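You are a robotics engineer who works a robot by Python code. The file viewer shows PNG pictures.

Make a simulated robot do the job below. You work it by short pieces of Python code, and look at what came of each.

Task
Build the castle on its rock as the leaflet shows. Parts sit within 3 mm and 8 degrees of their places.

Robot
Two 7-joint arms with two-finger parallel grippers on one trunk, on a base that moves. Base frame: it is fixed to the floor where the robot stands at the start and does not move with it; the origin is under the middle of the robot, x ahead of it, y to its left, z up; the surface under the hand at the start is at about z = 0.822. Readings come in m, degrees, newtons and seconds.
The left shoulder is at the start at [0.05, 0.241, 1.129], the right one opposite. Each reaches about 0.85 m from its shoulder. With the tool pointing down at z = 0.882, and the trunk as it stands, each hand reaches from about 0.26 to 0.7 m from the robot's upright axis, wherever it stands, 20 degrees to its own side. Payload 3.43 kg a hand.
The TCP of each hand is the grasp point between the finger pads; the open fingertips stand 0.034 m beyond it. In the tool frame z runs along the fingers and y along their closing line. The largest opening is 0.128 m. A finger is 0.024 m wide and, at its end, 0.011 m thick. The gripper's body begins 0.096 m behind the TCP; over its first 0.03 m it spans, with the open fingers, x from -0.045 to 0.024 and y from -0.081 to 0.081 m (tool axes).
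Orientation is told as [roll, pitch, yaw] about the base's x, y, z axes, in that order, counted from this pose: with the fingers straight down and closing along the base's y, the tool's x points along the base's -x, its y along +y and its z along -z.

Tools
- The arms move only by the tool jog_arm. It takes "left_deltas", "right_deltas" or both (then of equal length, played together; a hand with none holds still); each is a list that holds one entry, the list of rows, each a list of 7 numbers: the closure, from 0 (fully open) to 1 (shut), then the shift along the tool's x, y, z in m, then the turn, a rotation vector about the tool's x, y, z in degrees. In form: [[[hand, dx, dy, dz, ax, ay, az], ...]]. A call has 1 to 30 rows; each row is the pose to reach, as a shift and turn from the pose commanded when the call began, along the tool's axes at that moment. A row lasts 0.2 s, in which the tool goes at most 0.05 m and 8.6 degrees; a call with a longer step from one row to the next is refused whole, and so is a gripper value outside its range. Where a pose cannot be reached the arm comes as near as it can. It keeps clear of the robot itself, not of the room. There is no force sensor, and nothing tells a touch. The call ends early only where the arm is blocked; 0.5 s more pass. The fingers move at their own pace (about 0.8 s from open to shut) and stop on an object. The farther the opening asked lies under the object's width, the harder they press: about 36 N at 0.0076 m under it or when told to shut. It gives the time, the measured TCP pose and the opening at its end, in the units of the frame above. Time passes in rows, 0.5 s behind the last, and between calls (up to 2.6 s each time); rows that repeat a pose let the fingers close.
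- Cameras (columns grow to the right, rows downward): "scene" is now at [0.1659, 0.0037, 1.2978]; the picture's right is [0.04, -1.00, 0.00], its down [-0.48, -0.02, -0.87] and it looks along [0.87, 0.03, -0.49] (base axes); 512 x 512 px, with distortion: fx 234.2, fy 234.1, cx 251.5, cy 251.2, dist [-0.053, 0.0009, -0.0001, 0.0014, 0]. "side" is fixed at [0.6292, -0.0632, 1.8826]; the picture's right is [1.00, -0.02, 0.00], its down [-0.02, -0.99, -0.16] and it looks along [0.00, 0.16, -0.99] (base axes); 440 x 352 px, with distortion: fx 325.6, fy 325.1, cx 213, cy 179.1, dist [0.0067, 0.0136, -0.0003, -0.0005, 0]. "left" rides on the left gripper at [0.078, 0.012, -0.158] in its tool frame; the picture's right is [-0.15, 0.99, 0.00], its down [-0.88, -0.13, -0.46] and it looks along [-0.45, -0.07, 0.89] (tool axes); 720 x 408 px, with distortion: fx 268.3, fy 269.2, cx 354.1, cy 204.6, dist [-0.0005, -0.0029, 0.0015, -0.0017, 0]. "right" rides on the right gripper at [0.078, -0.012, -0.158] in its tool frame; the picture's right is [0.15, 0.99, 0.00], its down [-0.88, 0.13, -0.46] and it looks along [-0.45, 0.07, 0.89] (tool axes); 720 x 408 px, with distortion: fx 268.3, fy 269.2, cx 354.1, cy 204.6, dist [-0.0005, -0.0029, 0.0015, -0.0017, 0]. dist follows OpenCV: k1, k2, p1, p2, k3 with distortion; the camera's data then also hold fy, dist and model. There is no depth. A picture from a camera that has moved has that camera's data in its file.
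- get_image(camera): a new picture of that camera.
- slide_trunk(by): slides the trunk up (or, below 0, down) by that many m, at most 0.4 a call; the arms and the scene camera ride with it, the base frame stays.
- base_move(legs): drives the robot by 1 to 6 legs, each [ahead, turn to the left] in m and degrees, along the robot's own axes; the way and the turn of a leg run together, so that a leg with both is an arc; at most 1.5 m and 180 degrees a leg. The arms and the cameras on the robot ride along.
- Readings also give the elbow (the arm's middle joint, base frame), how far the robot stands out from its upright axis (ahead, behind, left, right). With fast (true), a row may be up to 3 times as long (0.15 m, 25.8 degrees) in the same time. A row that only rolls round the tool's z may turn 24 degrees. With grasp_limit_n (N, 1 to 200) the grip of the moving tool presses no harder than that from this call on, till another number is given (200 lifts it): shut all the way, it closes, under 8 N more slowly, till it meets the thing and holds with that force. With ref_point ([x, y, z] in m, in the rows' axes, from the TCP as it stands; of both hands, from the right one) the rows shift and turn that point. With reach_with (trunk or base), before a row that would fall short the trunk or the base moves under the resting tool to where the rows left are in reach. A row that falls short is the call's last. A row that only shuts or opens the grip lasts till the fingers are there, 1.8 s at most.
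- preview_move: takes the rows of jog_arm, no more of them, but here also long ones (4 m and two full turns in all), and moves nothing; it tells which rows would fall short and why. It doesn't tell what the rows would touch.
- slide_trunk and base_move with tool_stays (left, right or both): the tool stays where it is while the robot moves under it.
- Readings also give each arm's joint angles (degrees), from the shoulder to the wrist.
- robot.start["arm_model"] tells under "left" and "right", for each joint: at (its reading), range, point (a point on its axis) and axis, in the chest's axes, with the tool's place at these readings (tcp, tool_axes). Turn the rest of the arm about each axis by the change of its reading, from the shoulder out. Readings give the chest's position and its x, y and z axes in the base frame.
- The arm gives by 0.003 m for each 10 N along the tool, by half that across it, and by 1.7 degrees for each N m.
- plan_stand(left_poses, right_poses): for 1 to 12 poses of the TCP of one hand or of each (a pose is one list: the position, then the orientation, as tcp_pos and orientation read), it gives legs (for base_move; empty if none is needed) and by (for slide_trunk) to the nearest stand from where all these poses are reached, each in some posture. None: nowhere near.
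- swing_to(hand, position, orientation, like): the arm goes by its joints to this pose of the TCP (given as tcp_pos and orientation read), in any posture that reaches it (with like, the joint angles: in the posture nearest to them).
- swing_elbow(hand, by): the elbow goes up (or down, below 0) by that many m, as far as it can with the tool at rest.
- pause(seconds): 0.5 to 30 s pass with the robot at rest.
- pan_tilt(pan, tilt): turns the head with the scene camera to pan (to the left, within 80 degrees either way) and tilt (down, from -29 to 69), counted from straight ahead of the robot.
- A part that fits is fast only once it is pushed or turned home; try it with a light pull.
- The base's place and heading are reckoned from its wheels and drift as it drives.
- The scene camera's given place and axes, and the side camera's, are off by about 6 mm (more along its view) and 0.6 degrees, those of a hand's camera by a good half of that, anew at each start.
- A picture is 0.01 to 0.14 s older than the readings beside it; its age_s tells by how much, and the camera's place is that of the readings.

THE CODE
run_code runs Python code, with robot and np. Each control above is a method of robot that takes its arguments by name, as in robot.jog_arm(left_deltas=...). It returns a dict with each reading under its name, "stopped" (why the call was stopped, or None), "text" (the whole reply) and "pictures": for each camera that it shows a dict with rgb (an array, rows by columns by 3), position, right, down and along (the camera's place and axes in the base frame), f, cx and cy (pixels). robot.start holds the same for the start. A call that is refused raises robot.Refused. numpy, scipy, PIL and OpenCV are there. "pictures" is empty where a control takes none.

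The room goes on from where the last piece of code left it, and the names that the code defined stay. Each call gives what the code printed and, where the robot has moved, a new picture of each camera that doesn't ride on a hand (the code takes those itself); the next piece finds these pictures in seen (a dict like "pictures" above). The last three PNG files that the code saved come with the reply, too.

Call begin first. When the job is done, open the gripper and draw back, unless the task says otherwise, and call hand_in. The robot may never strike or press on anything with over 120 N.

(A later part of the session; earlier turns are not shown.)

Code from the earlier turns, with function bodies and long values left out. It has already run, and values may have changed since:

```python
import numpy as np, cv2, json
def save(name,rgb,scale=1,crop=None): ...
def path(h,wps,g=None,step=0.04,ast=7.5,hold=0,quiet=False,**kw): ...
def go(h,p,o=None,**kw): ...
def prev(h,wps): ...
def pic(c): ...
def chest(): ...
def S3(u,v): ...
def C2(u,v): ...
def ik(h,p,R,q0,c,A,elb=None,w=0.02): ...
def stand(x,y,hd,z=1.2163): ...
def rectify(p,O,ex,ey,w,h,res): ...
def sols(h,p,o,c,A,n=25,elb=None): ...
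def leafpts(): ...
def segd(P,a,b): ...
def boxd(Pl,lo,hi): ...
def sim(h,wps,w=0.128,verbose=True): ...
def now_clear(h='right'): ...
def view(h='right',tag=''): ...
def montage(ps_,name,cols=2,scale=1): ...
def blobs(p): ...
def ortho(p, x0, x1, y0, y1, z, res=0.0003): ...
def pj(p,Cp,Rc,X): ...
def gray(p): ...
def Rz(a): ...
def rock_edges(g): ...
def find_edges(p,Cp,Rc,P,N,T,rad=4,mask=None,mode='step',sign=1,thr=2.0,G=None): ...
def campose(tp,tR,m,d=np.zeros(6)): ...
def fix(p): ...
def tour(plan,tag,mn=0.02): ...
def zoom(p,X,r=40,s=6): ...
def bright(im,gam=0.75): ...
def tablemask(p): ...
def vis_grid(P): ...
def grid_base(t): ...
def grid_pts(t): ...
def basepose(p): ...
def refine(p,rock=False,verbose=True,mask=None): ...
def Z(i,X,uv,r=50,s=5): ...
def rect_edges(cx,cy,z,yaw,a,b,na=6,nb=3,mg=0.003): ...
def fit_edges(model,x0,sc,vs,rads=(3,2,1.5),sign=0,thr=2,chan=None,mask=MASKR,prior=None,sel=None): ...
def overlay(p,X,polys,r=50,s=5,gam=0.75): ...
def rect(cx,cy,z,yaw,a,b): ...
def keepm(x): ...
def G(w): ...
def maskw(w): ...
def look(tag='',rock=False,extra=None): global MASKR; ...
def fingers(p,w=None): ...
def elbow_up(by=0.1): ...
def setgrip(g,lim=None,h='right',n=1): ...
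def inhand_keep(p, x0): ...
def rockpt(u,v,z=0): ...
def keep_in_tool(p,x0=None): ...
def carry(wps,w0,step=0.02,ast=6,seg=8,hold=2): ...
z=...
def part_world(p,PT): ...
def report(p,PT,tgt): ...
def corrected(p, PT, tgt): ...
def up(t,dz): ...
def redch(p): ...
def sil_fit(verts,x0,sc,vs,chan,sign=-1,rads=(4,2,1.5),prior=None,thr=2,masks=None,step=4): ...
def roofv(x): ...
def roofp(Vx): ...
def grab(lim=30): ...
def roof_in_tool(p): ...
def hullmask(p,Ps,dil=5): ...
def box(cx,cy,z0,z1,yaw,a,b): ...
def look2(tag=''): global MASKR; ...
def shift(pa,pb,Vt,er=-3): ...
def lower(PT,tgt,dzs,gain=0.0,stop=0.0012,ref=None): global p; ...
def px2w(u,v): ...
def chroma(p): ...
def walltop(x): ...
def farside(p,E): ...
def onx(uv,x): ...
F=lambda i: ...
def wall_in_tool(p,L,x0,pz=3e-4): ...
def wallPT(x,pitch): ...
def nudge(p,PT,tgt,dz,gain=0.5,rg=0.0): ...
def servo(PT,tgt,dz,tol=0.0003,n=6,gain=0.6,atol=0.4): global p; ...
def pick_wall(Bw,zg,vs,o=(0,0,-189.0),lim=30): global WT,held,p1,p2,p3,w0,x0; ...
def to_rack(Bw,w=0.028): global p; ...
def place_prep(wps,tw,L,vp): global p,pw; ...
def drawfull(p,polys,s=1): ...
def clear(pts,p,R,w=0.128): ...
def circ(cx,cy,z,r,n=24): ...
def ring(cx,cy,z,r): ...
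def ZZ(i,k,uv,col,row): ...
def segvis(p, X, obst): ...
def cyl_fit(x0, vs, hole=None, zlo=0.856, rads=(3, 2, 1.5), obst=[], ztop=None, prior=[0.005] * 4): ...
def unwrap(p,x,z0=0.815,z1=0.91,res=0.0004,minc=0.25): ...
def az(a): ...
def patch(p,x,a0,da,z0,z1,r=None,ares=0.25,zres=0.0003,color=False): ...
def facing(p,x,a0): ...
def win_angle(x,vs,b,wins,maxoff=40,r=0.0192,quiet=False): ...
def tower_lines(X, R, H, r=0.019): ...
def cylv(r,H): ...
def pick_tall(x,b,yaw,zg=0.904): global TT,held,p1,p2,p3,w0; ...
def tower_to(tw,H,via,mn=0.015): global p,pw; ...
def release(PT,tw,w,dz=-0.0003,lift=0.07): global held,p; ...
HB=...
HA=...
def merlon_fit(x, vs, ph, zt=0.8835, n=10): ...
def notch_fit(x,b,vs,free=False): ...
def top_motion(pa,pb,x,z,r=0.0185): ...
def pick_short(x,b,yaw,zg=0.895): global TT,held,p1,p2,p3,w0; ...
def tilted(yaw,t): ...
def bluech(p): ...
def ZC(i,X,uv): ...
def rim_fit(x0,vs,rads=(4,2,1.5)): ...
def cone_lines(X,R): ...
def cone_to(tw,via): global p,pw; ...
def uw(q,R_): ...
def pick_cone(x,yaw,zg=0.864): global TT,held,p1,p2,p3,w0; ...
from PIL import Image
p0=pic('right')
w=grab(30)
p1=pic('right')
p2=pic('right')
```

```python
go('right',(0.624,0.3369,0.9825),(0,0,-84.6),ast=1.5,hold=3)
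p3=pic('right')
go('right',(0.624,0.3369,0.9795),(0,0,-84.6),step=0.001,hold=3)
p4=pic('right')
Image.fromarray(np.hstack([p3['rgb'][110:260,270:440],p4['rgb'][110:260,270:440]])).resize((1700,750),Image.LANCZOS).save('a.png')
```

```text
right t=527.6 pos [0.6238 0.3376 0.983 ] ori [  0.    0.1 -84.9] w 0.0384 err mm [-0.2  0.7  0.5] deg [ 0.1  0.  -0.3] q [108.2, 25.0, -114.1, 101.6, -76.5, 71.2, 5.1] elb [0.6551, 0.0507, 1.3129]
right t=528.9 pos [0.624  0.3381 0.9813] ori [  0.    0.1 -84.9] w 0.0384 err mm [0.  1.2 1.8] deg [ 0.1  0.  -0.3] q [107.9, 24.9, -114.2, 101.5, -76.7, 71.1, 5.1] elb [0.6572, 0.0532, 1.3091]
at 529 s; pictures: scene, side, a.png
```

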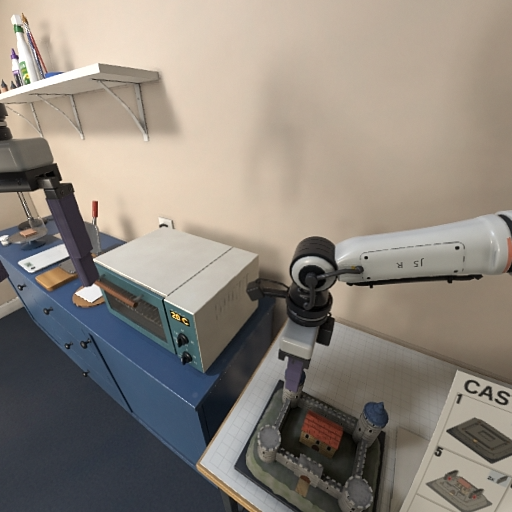

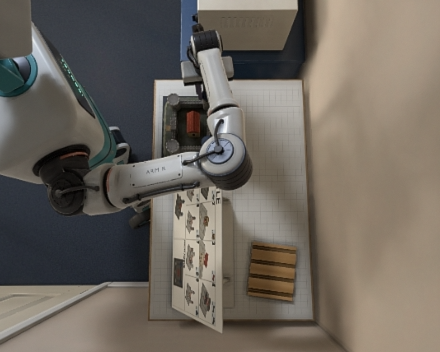

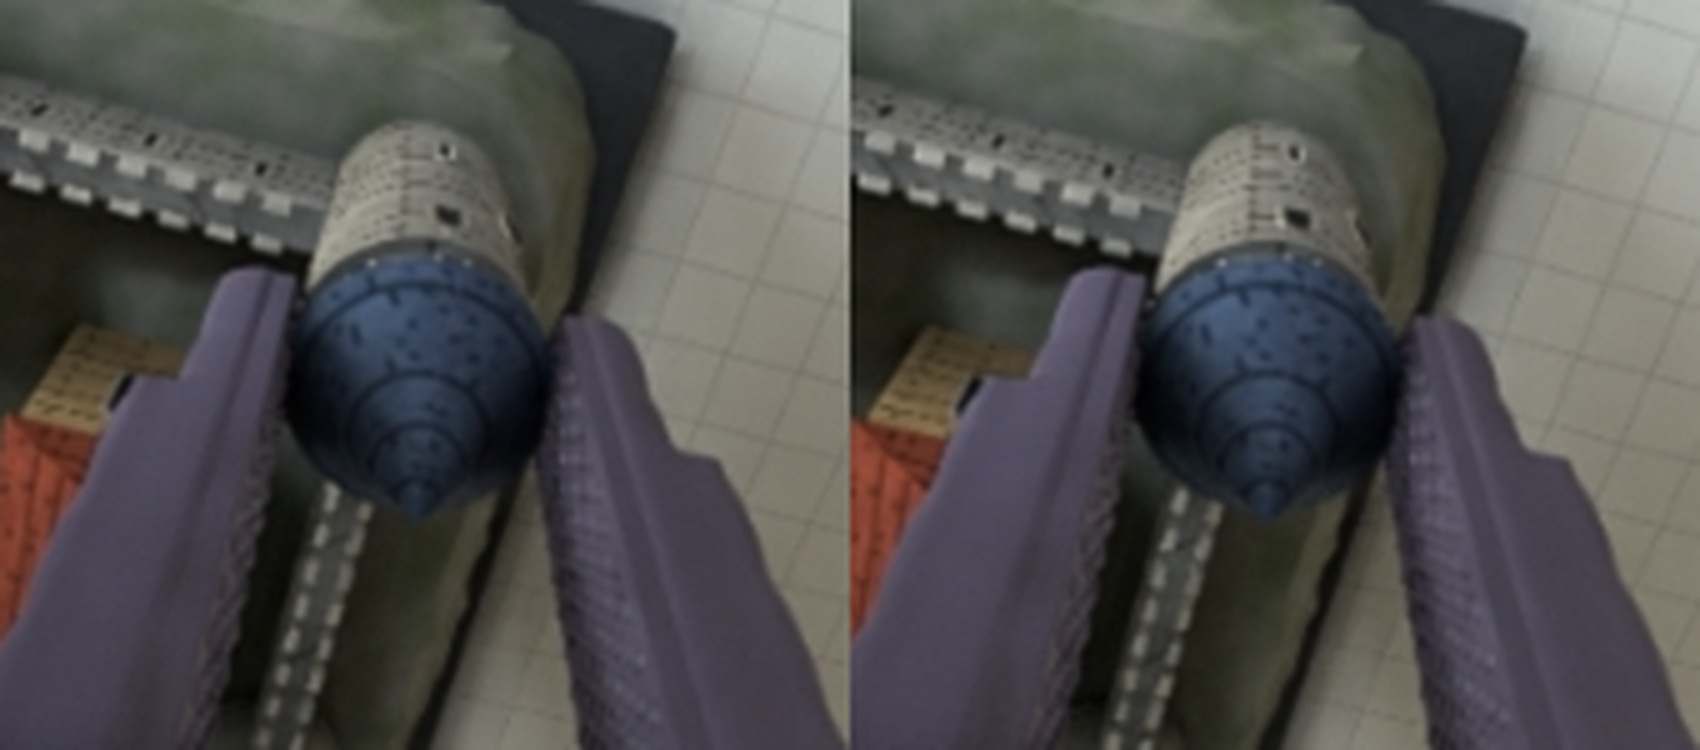

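```python
go('right',(0.624,0.3369,0.9805),(0,0,-84.6),step=0.001,hold=1)
setgrip(G(0.058),n=3)
p5=pic('right')
go('right',(0.624,0.3369,1.0),(0,0,-84.6),step=0.006)
go('right',(0.624,0.3369,1.07),(0,0,-84.6),step=0.02,hold=2)
p6=pic('right')
Image.fromarray(np.hstack([p5['rgb'][110:260,270:440],p6['rgb'][110:260,270:440]])).resize((1700,750),Image.LANCZOS).save('a.png')
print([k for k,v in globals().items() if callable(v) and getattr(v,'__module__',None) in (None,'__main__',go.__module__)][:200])
```

```text
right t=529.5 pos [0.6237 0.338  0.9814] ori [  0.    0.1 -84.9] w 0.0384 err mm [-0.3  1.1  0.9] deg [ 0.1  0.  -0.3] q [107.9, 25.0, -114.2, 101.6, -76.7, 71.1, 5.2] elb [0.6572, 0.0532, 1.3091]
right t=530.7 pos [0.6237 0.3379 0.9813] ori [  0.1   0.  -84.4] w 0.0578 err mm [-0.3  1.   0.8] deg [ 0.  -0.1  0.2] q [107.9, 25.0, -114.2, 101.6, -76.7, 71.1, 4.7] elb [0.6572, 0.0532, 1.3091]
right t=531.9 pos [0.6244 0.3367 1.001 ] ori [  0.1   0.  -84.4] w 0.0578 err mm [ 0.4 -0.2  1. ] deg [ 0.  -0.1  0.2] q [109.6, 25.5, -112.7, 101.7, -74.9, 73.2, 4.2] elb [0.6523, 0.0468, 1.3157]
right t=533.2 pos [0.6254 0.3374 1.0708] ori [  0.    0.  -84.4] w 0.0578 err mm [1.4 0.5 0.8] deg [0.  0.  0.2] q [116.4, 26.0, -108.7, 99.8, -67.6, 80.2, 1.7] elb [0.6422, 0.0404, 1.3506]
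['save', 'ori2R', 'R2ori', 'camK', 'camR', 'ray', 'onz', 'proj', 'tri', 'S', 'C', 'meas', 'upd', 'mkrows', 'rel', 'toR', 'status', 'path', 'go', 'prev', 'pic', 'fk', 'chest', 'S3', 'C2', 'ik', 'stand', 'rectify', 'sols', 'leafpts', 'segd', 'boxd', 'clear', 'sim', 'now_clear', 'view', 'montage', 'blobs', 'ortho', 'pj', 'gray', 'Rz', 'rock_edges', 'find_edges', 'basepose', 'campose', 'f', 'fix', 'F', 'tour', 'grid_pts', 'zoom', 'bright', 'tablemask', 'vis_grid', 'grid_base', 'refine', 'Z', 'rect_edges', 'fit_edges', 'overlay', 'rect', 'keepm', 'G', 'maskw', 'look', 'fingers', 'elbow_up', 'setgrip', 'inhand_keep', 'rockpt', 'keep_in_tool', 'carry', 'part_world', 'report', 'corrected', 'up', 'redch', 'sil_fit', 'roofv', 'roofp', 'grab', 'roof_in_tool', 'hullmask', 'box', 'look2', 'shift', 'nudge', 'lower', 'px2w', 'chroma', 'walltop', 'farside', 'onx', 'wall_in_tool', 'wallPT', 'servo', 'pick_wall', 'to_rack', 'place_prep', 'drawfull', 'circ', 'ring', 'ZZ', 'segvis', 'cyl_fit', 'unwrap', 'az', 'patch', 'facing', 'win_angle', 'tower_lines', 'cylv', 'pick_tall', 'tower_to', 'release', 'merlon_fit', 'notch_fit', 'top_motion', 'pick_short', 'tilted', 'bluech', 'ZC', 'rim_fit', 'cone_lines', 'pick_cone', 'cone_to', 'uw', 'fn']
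at 533 s; pictures: scene, side, a.png
```

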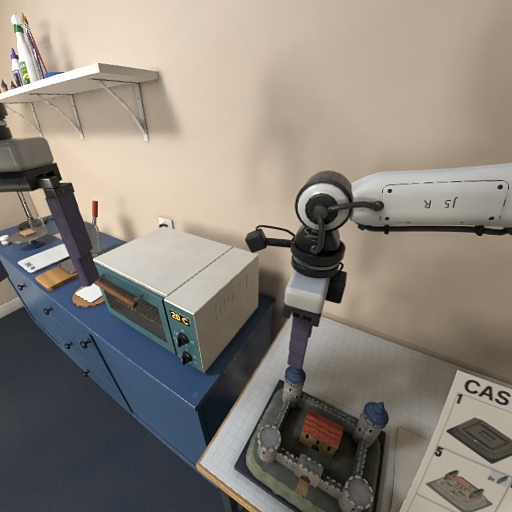

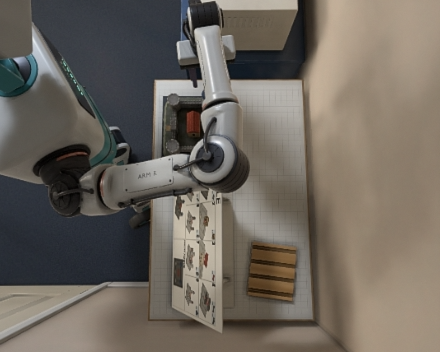

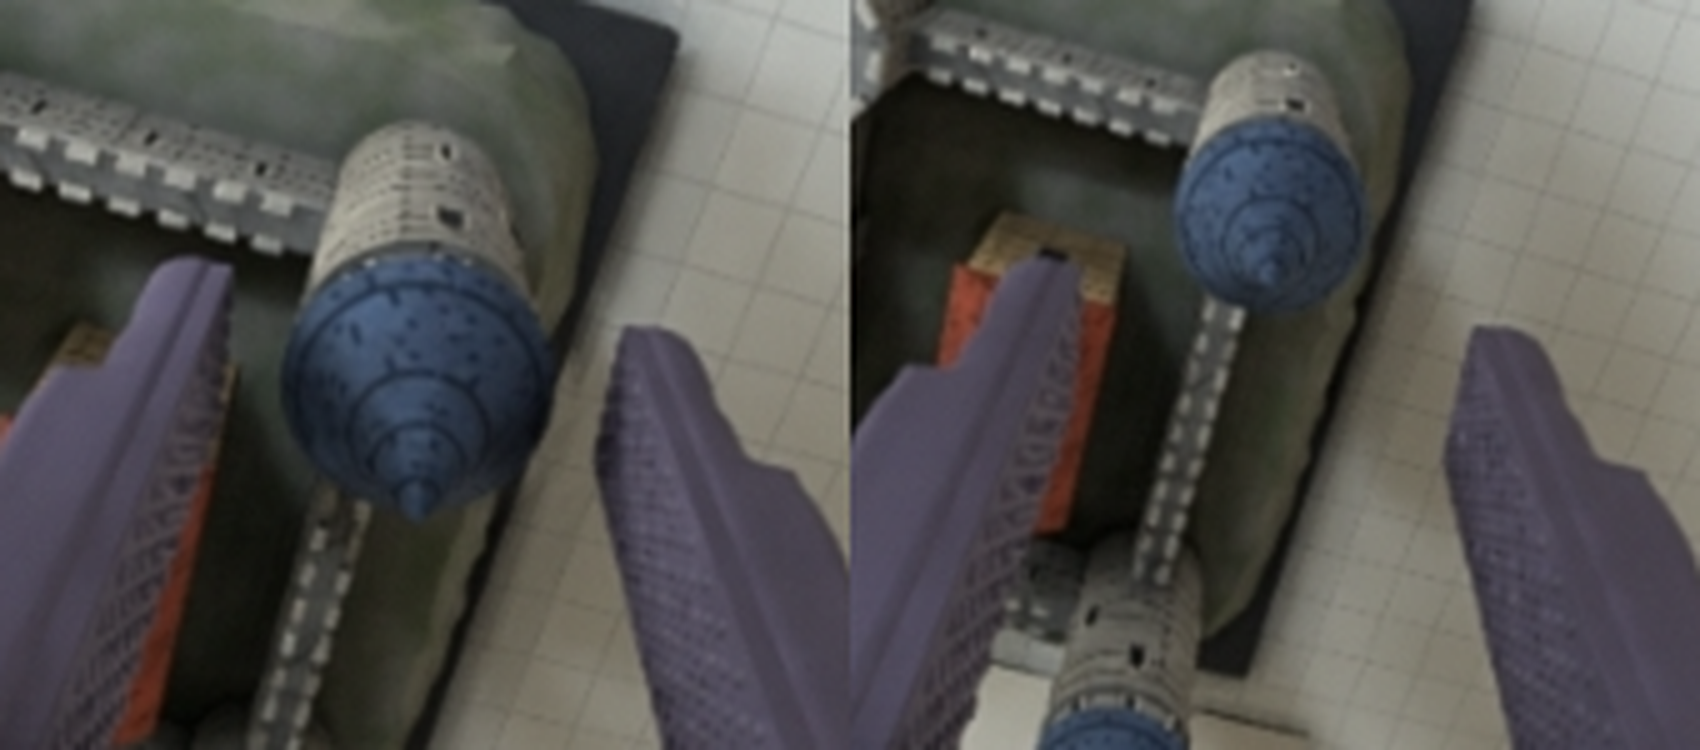

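```python
path('right',[((0.52,0.30,1.07),(0,0,-1.6))],g=0.0)
go('right',(0.52,0.30,1.04),(0,0,-1.6),step=0.015,hold=3)
pv=look2('final')
Image.fromarray(np.hstack([zoom(pv,np.array([[HA[0],HA[1],0.935]]),r=45,s=9),zoom(pv,np.array([[HB[0],HB[1],0.935]]),r=45,s=9)])).save('a.png')
```

```text
right t=536.1 pos [0.5201 0.3007 1.0701] ori [ 0.  -0.1 -1.3] w 0.1281 err mm [0.1 0.7 0.1] deg [-0.  -0.1  0.3] q [113.1, 28.4, -97.6, 120.8, -70.9, 82.9, -59.3] elb [0.6491, 0.0316, 1.3377]
right t=537.2 pos [0.5198 0.3015 1.0405] ori [ 0.1  0.  -1.4] w 0.1281 err mm [-0.2  1.5  0.5] deg [ 0.1 -0.   0.2] q [109.9, 28.0, -100.2, 122.1, -75.4, 80.3, -57.9] elb [0.6541, 0.0356, 1.3224]
view 273 n 0 79 med 0.093 tool-cmd mm [-0.27  0.66  0.01] [ 0.18 -0.02  0.07]
at 537 s; pictures: scene, side, a.png
```

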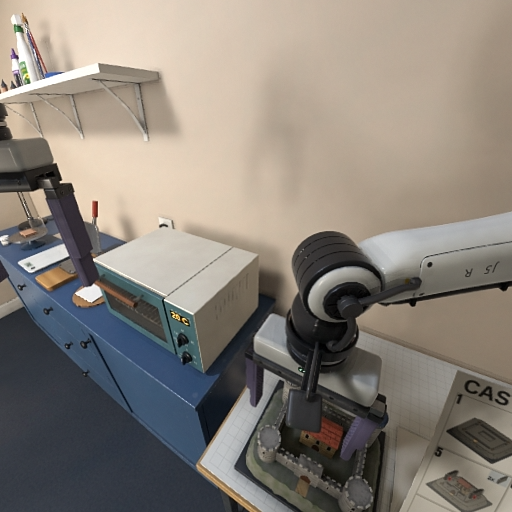

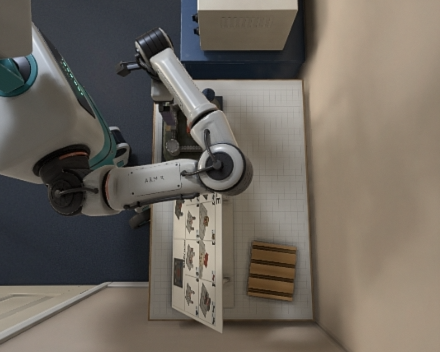

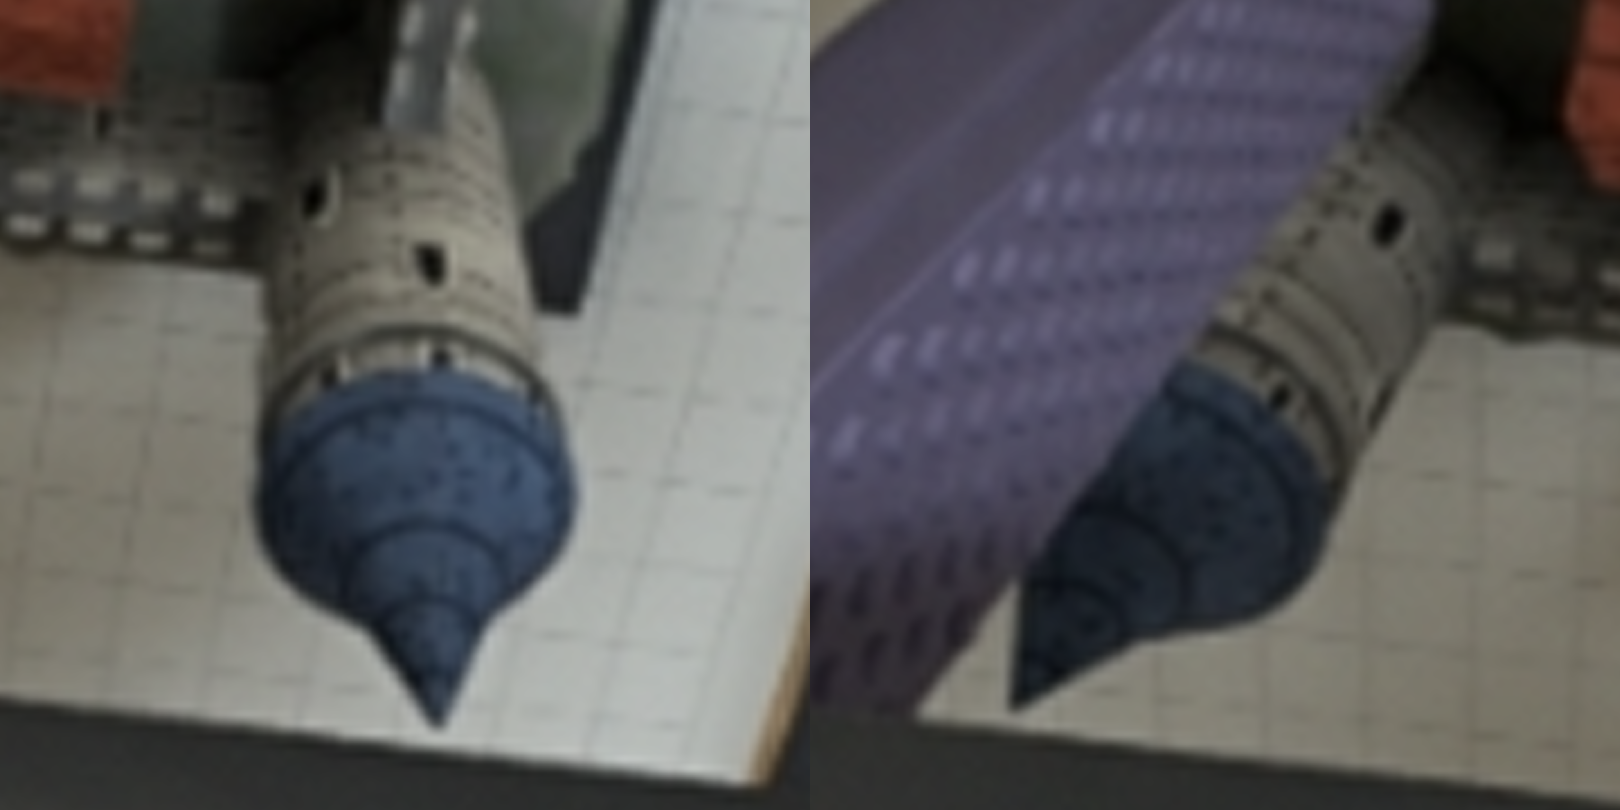

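```python
print(sim('right',[((0.52,0.30,1.12),(0,0,-1.6)),((0.58,0.29,1.15),(0,0,-10)),((0.75,0.35,1.18),(0,0,-30))]))
path('right',[((0.52,0.30,1.10),(0,0,-1.6)),((0.55,0.28,1.10),(0,0,-1.6))],g=0.0,hold=3)
pf=pic('right')
Image.fromarray(pf['rgb'][::-1,::-1][110:370,220:560]).resize((1360,1040),Image.LANCZOS).save('a.png')
```

```text
sim q [115.  19. -99.  60. -69. 101. -79.] err 0.0 elb [0.6358 0.0791 1.3523] {'upper': 0.17, 'fore': 0.183, 'body': 0.155, 'wrist': 0.216, 'cam': 0.251, 'fing': 0.119, 'wall': 0.307, 'back': 0.123}
(np.float64(0.11919393804184483), np.float64(5.437671034864351e-09))
right t=538.6 pos [0.5502 0.2797 1.1002] ori [-0.1  0.  -1.5] w 0.1281 err mm [ 0.2 -0.3  0.2] deg [-0.1  0.   0.1] q [115.3, 34.3, -95.4, 118.9, -67.4, 88.1, -65.9] elb [0.6493, -0.0009, 1.3406]
at 539 s; pictures: scene, side, a.png
```

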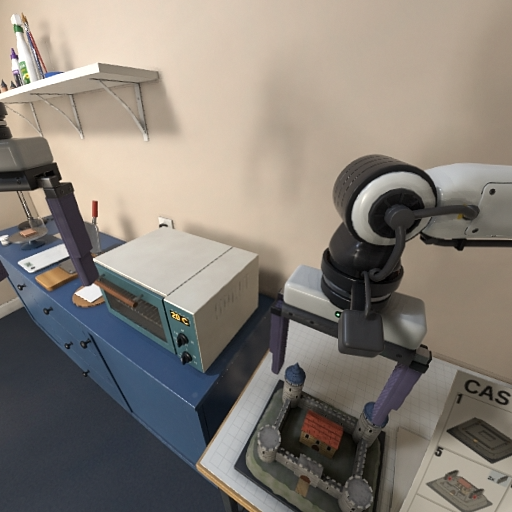

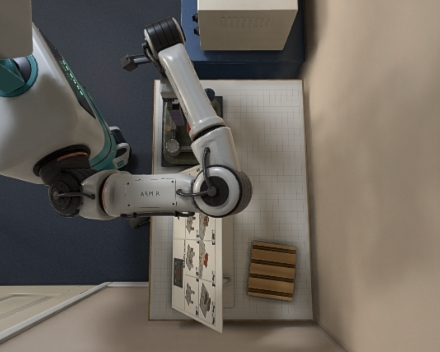

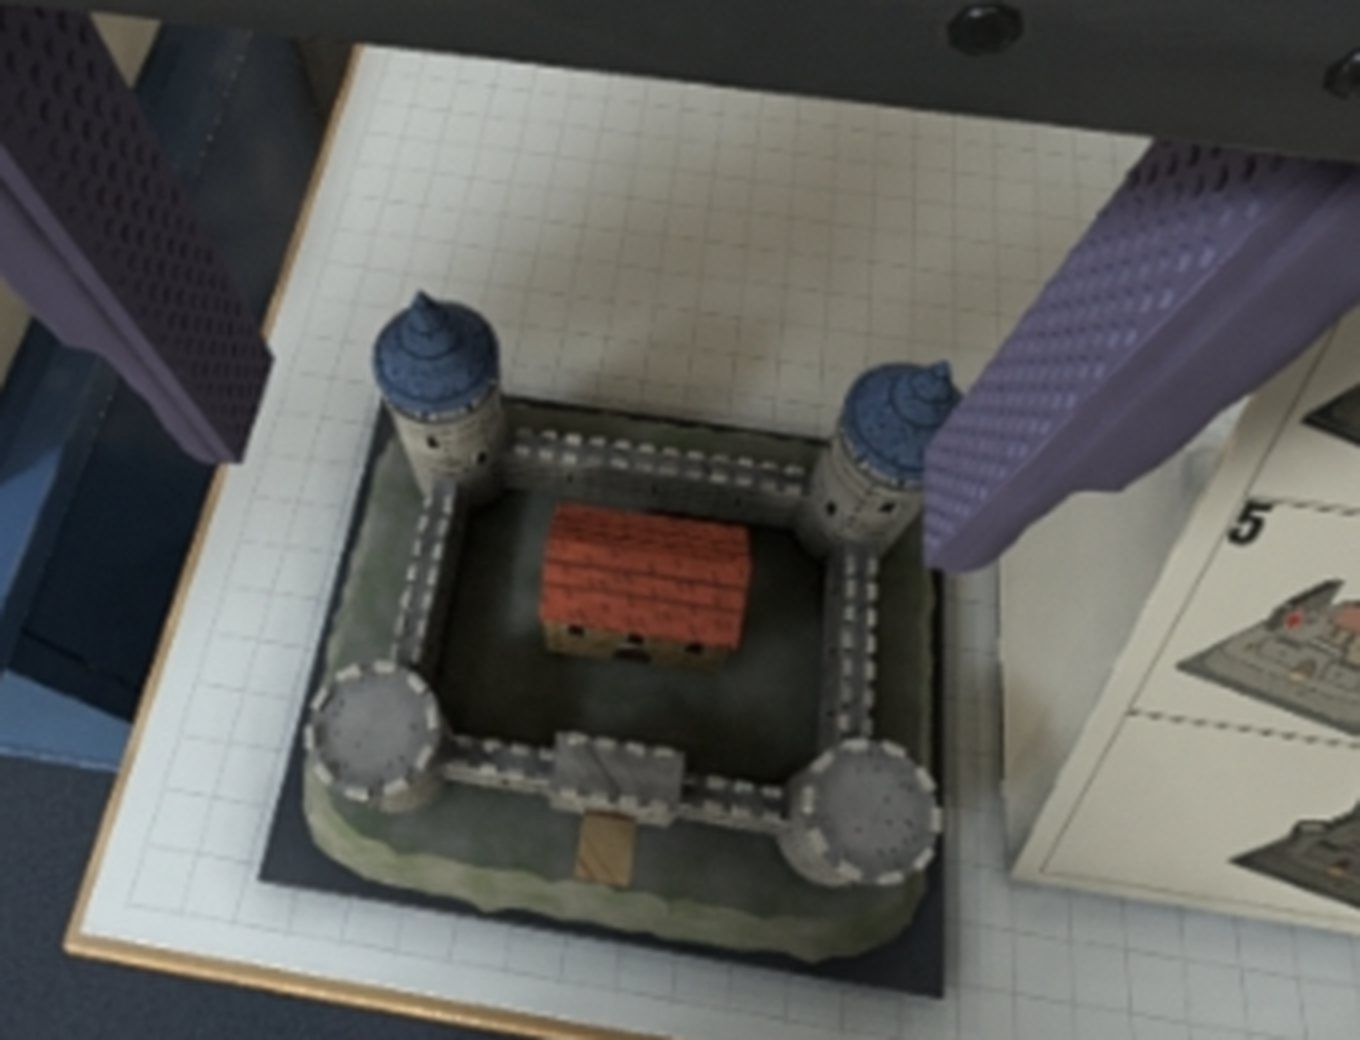

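```python
wps=[((0.58,0.30,1.16),(0,0,-15)),((0.68,0.36,1.22),(0,0,-30))]
c,e=sim('right',wps)
if c>0.06 and e<0.002:
    path('right',wps,g=0.0,hold=2)
r=robot.pause(seconds=3); print(r['text'][:1200])
s=pic('scene'); save('a.png',s['rgb'],5,crop=(210,340,420,512))
```

```text
sim q [121.  18. -97.  70. -63. 103. -68.] err 0.0 elb [0.6222 0.0748 1.38  ] {'upper': 0.181, 'fore': 0.203, 'body': 0.163, 'wrist': 0.233, 'cam': 0.254, 'fing': 0.117, 'wall': 0.308, 'back': 0.193}
right t=540.4 pos [0.6787 0.3602 1.2187] ori [ -0.2   0.1 -29.7] w 0.1281 err mm [-1.3  0.2 -1.3] deg [-0.1  0.2  0.3] q [120.9, 18.1, -97.2, 69.7, -63.1, 102.7, -68.2] elb [0.6197, 0.0764, 1.3816]
clock: 543.4
left_tcp_pos: [0.4203, 0.6507, 1.2375]
left_orientation: [0.1, -0.1, 29.3]
left_width: 0.1279
left_joint angles: [-24.9, 137.6, 44.3, 94.9, 132.8, -93.9, 35.1]
left_elbow: [0.121, 0.6667, 1.4402]
right_tcp_pos: [0.6785, 0.3606, 1.2187]
right_orientation: [-0.2, 0.1, -29.7]
right_width: 0.1281
right_joint angles: [120.9, 18.2, -97.2, 69.9, -63.1, 102.6, -68.1]
right_elbow: [0.6232, 0.0773, 1.3799]
trunk travel left (down, up): [-0.399, 0.002]
robot x, y, heading: [0.1946, 0.204, 29.6]
stands out: [0.575, 0.28, 0.515, 0.386]
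chest position: [0.1964, 0.2017, 1.2304]
chest axes: [[0.8715, 0.4903, 0.0], [-0.4903, 0.8715, 0.0], [0.0, 0.0, 1.0]]
head pan, tilt: [0.0, 30.1]
at 543 s; pictures: scene, side, a.png
```

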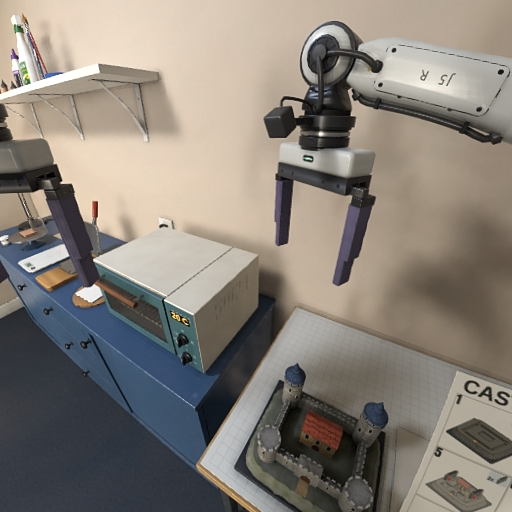

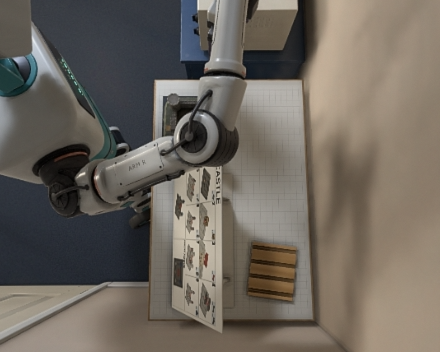

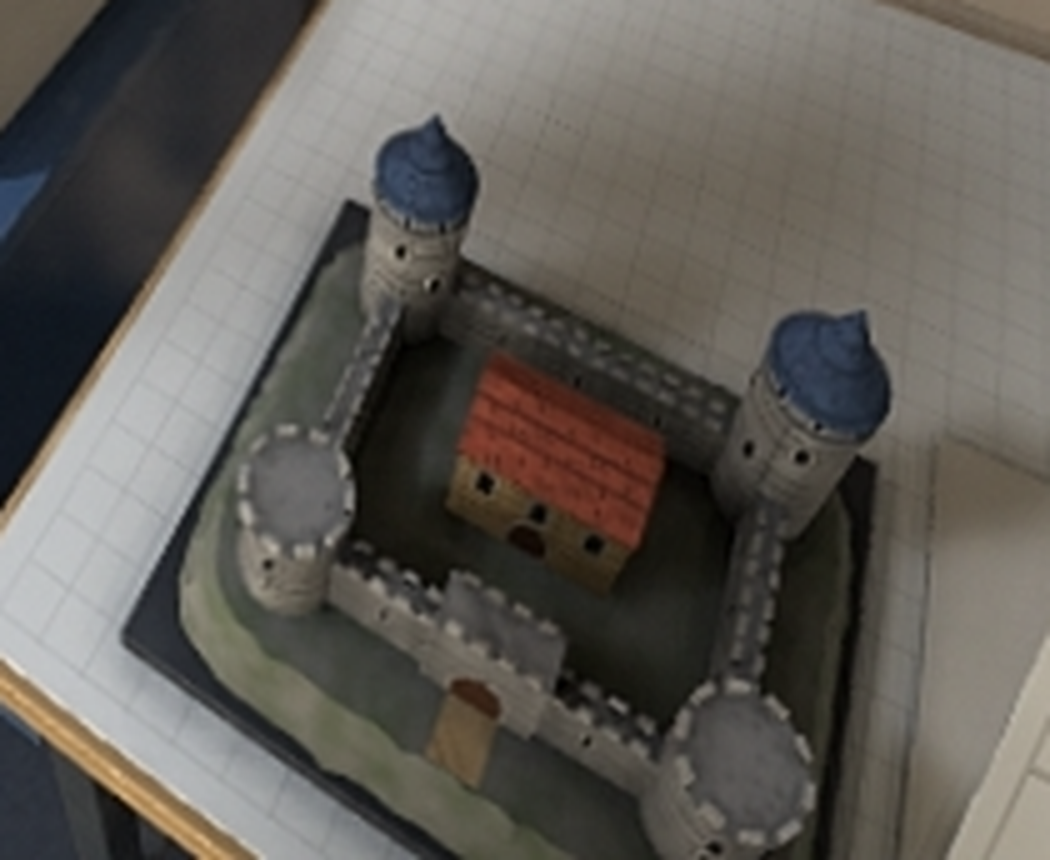

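Request:
hand_in()

```text
Handed in.
```

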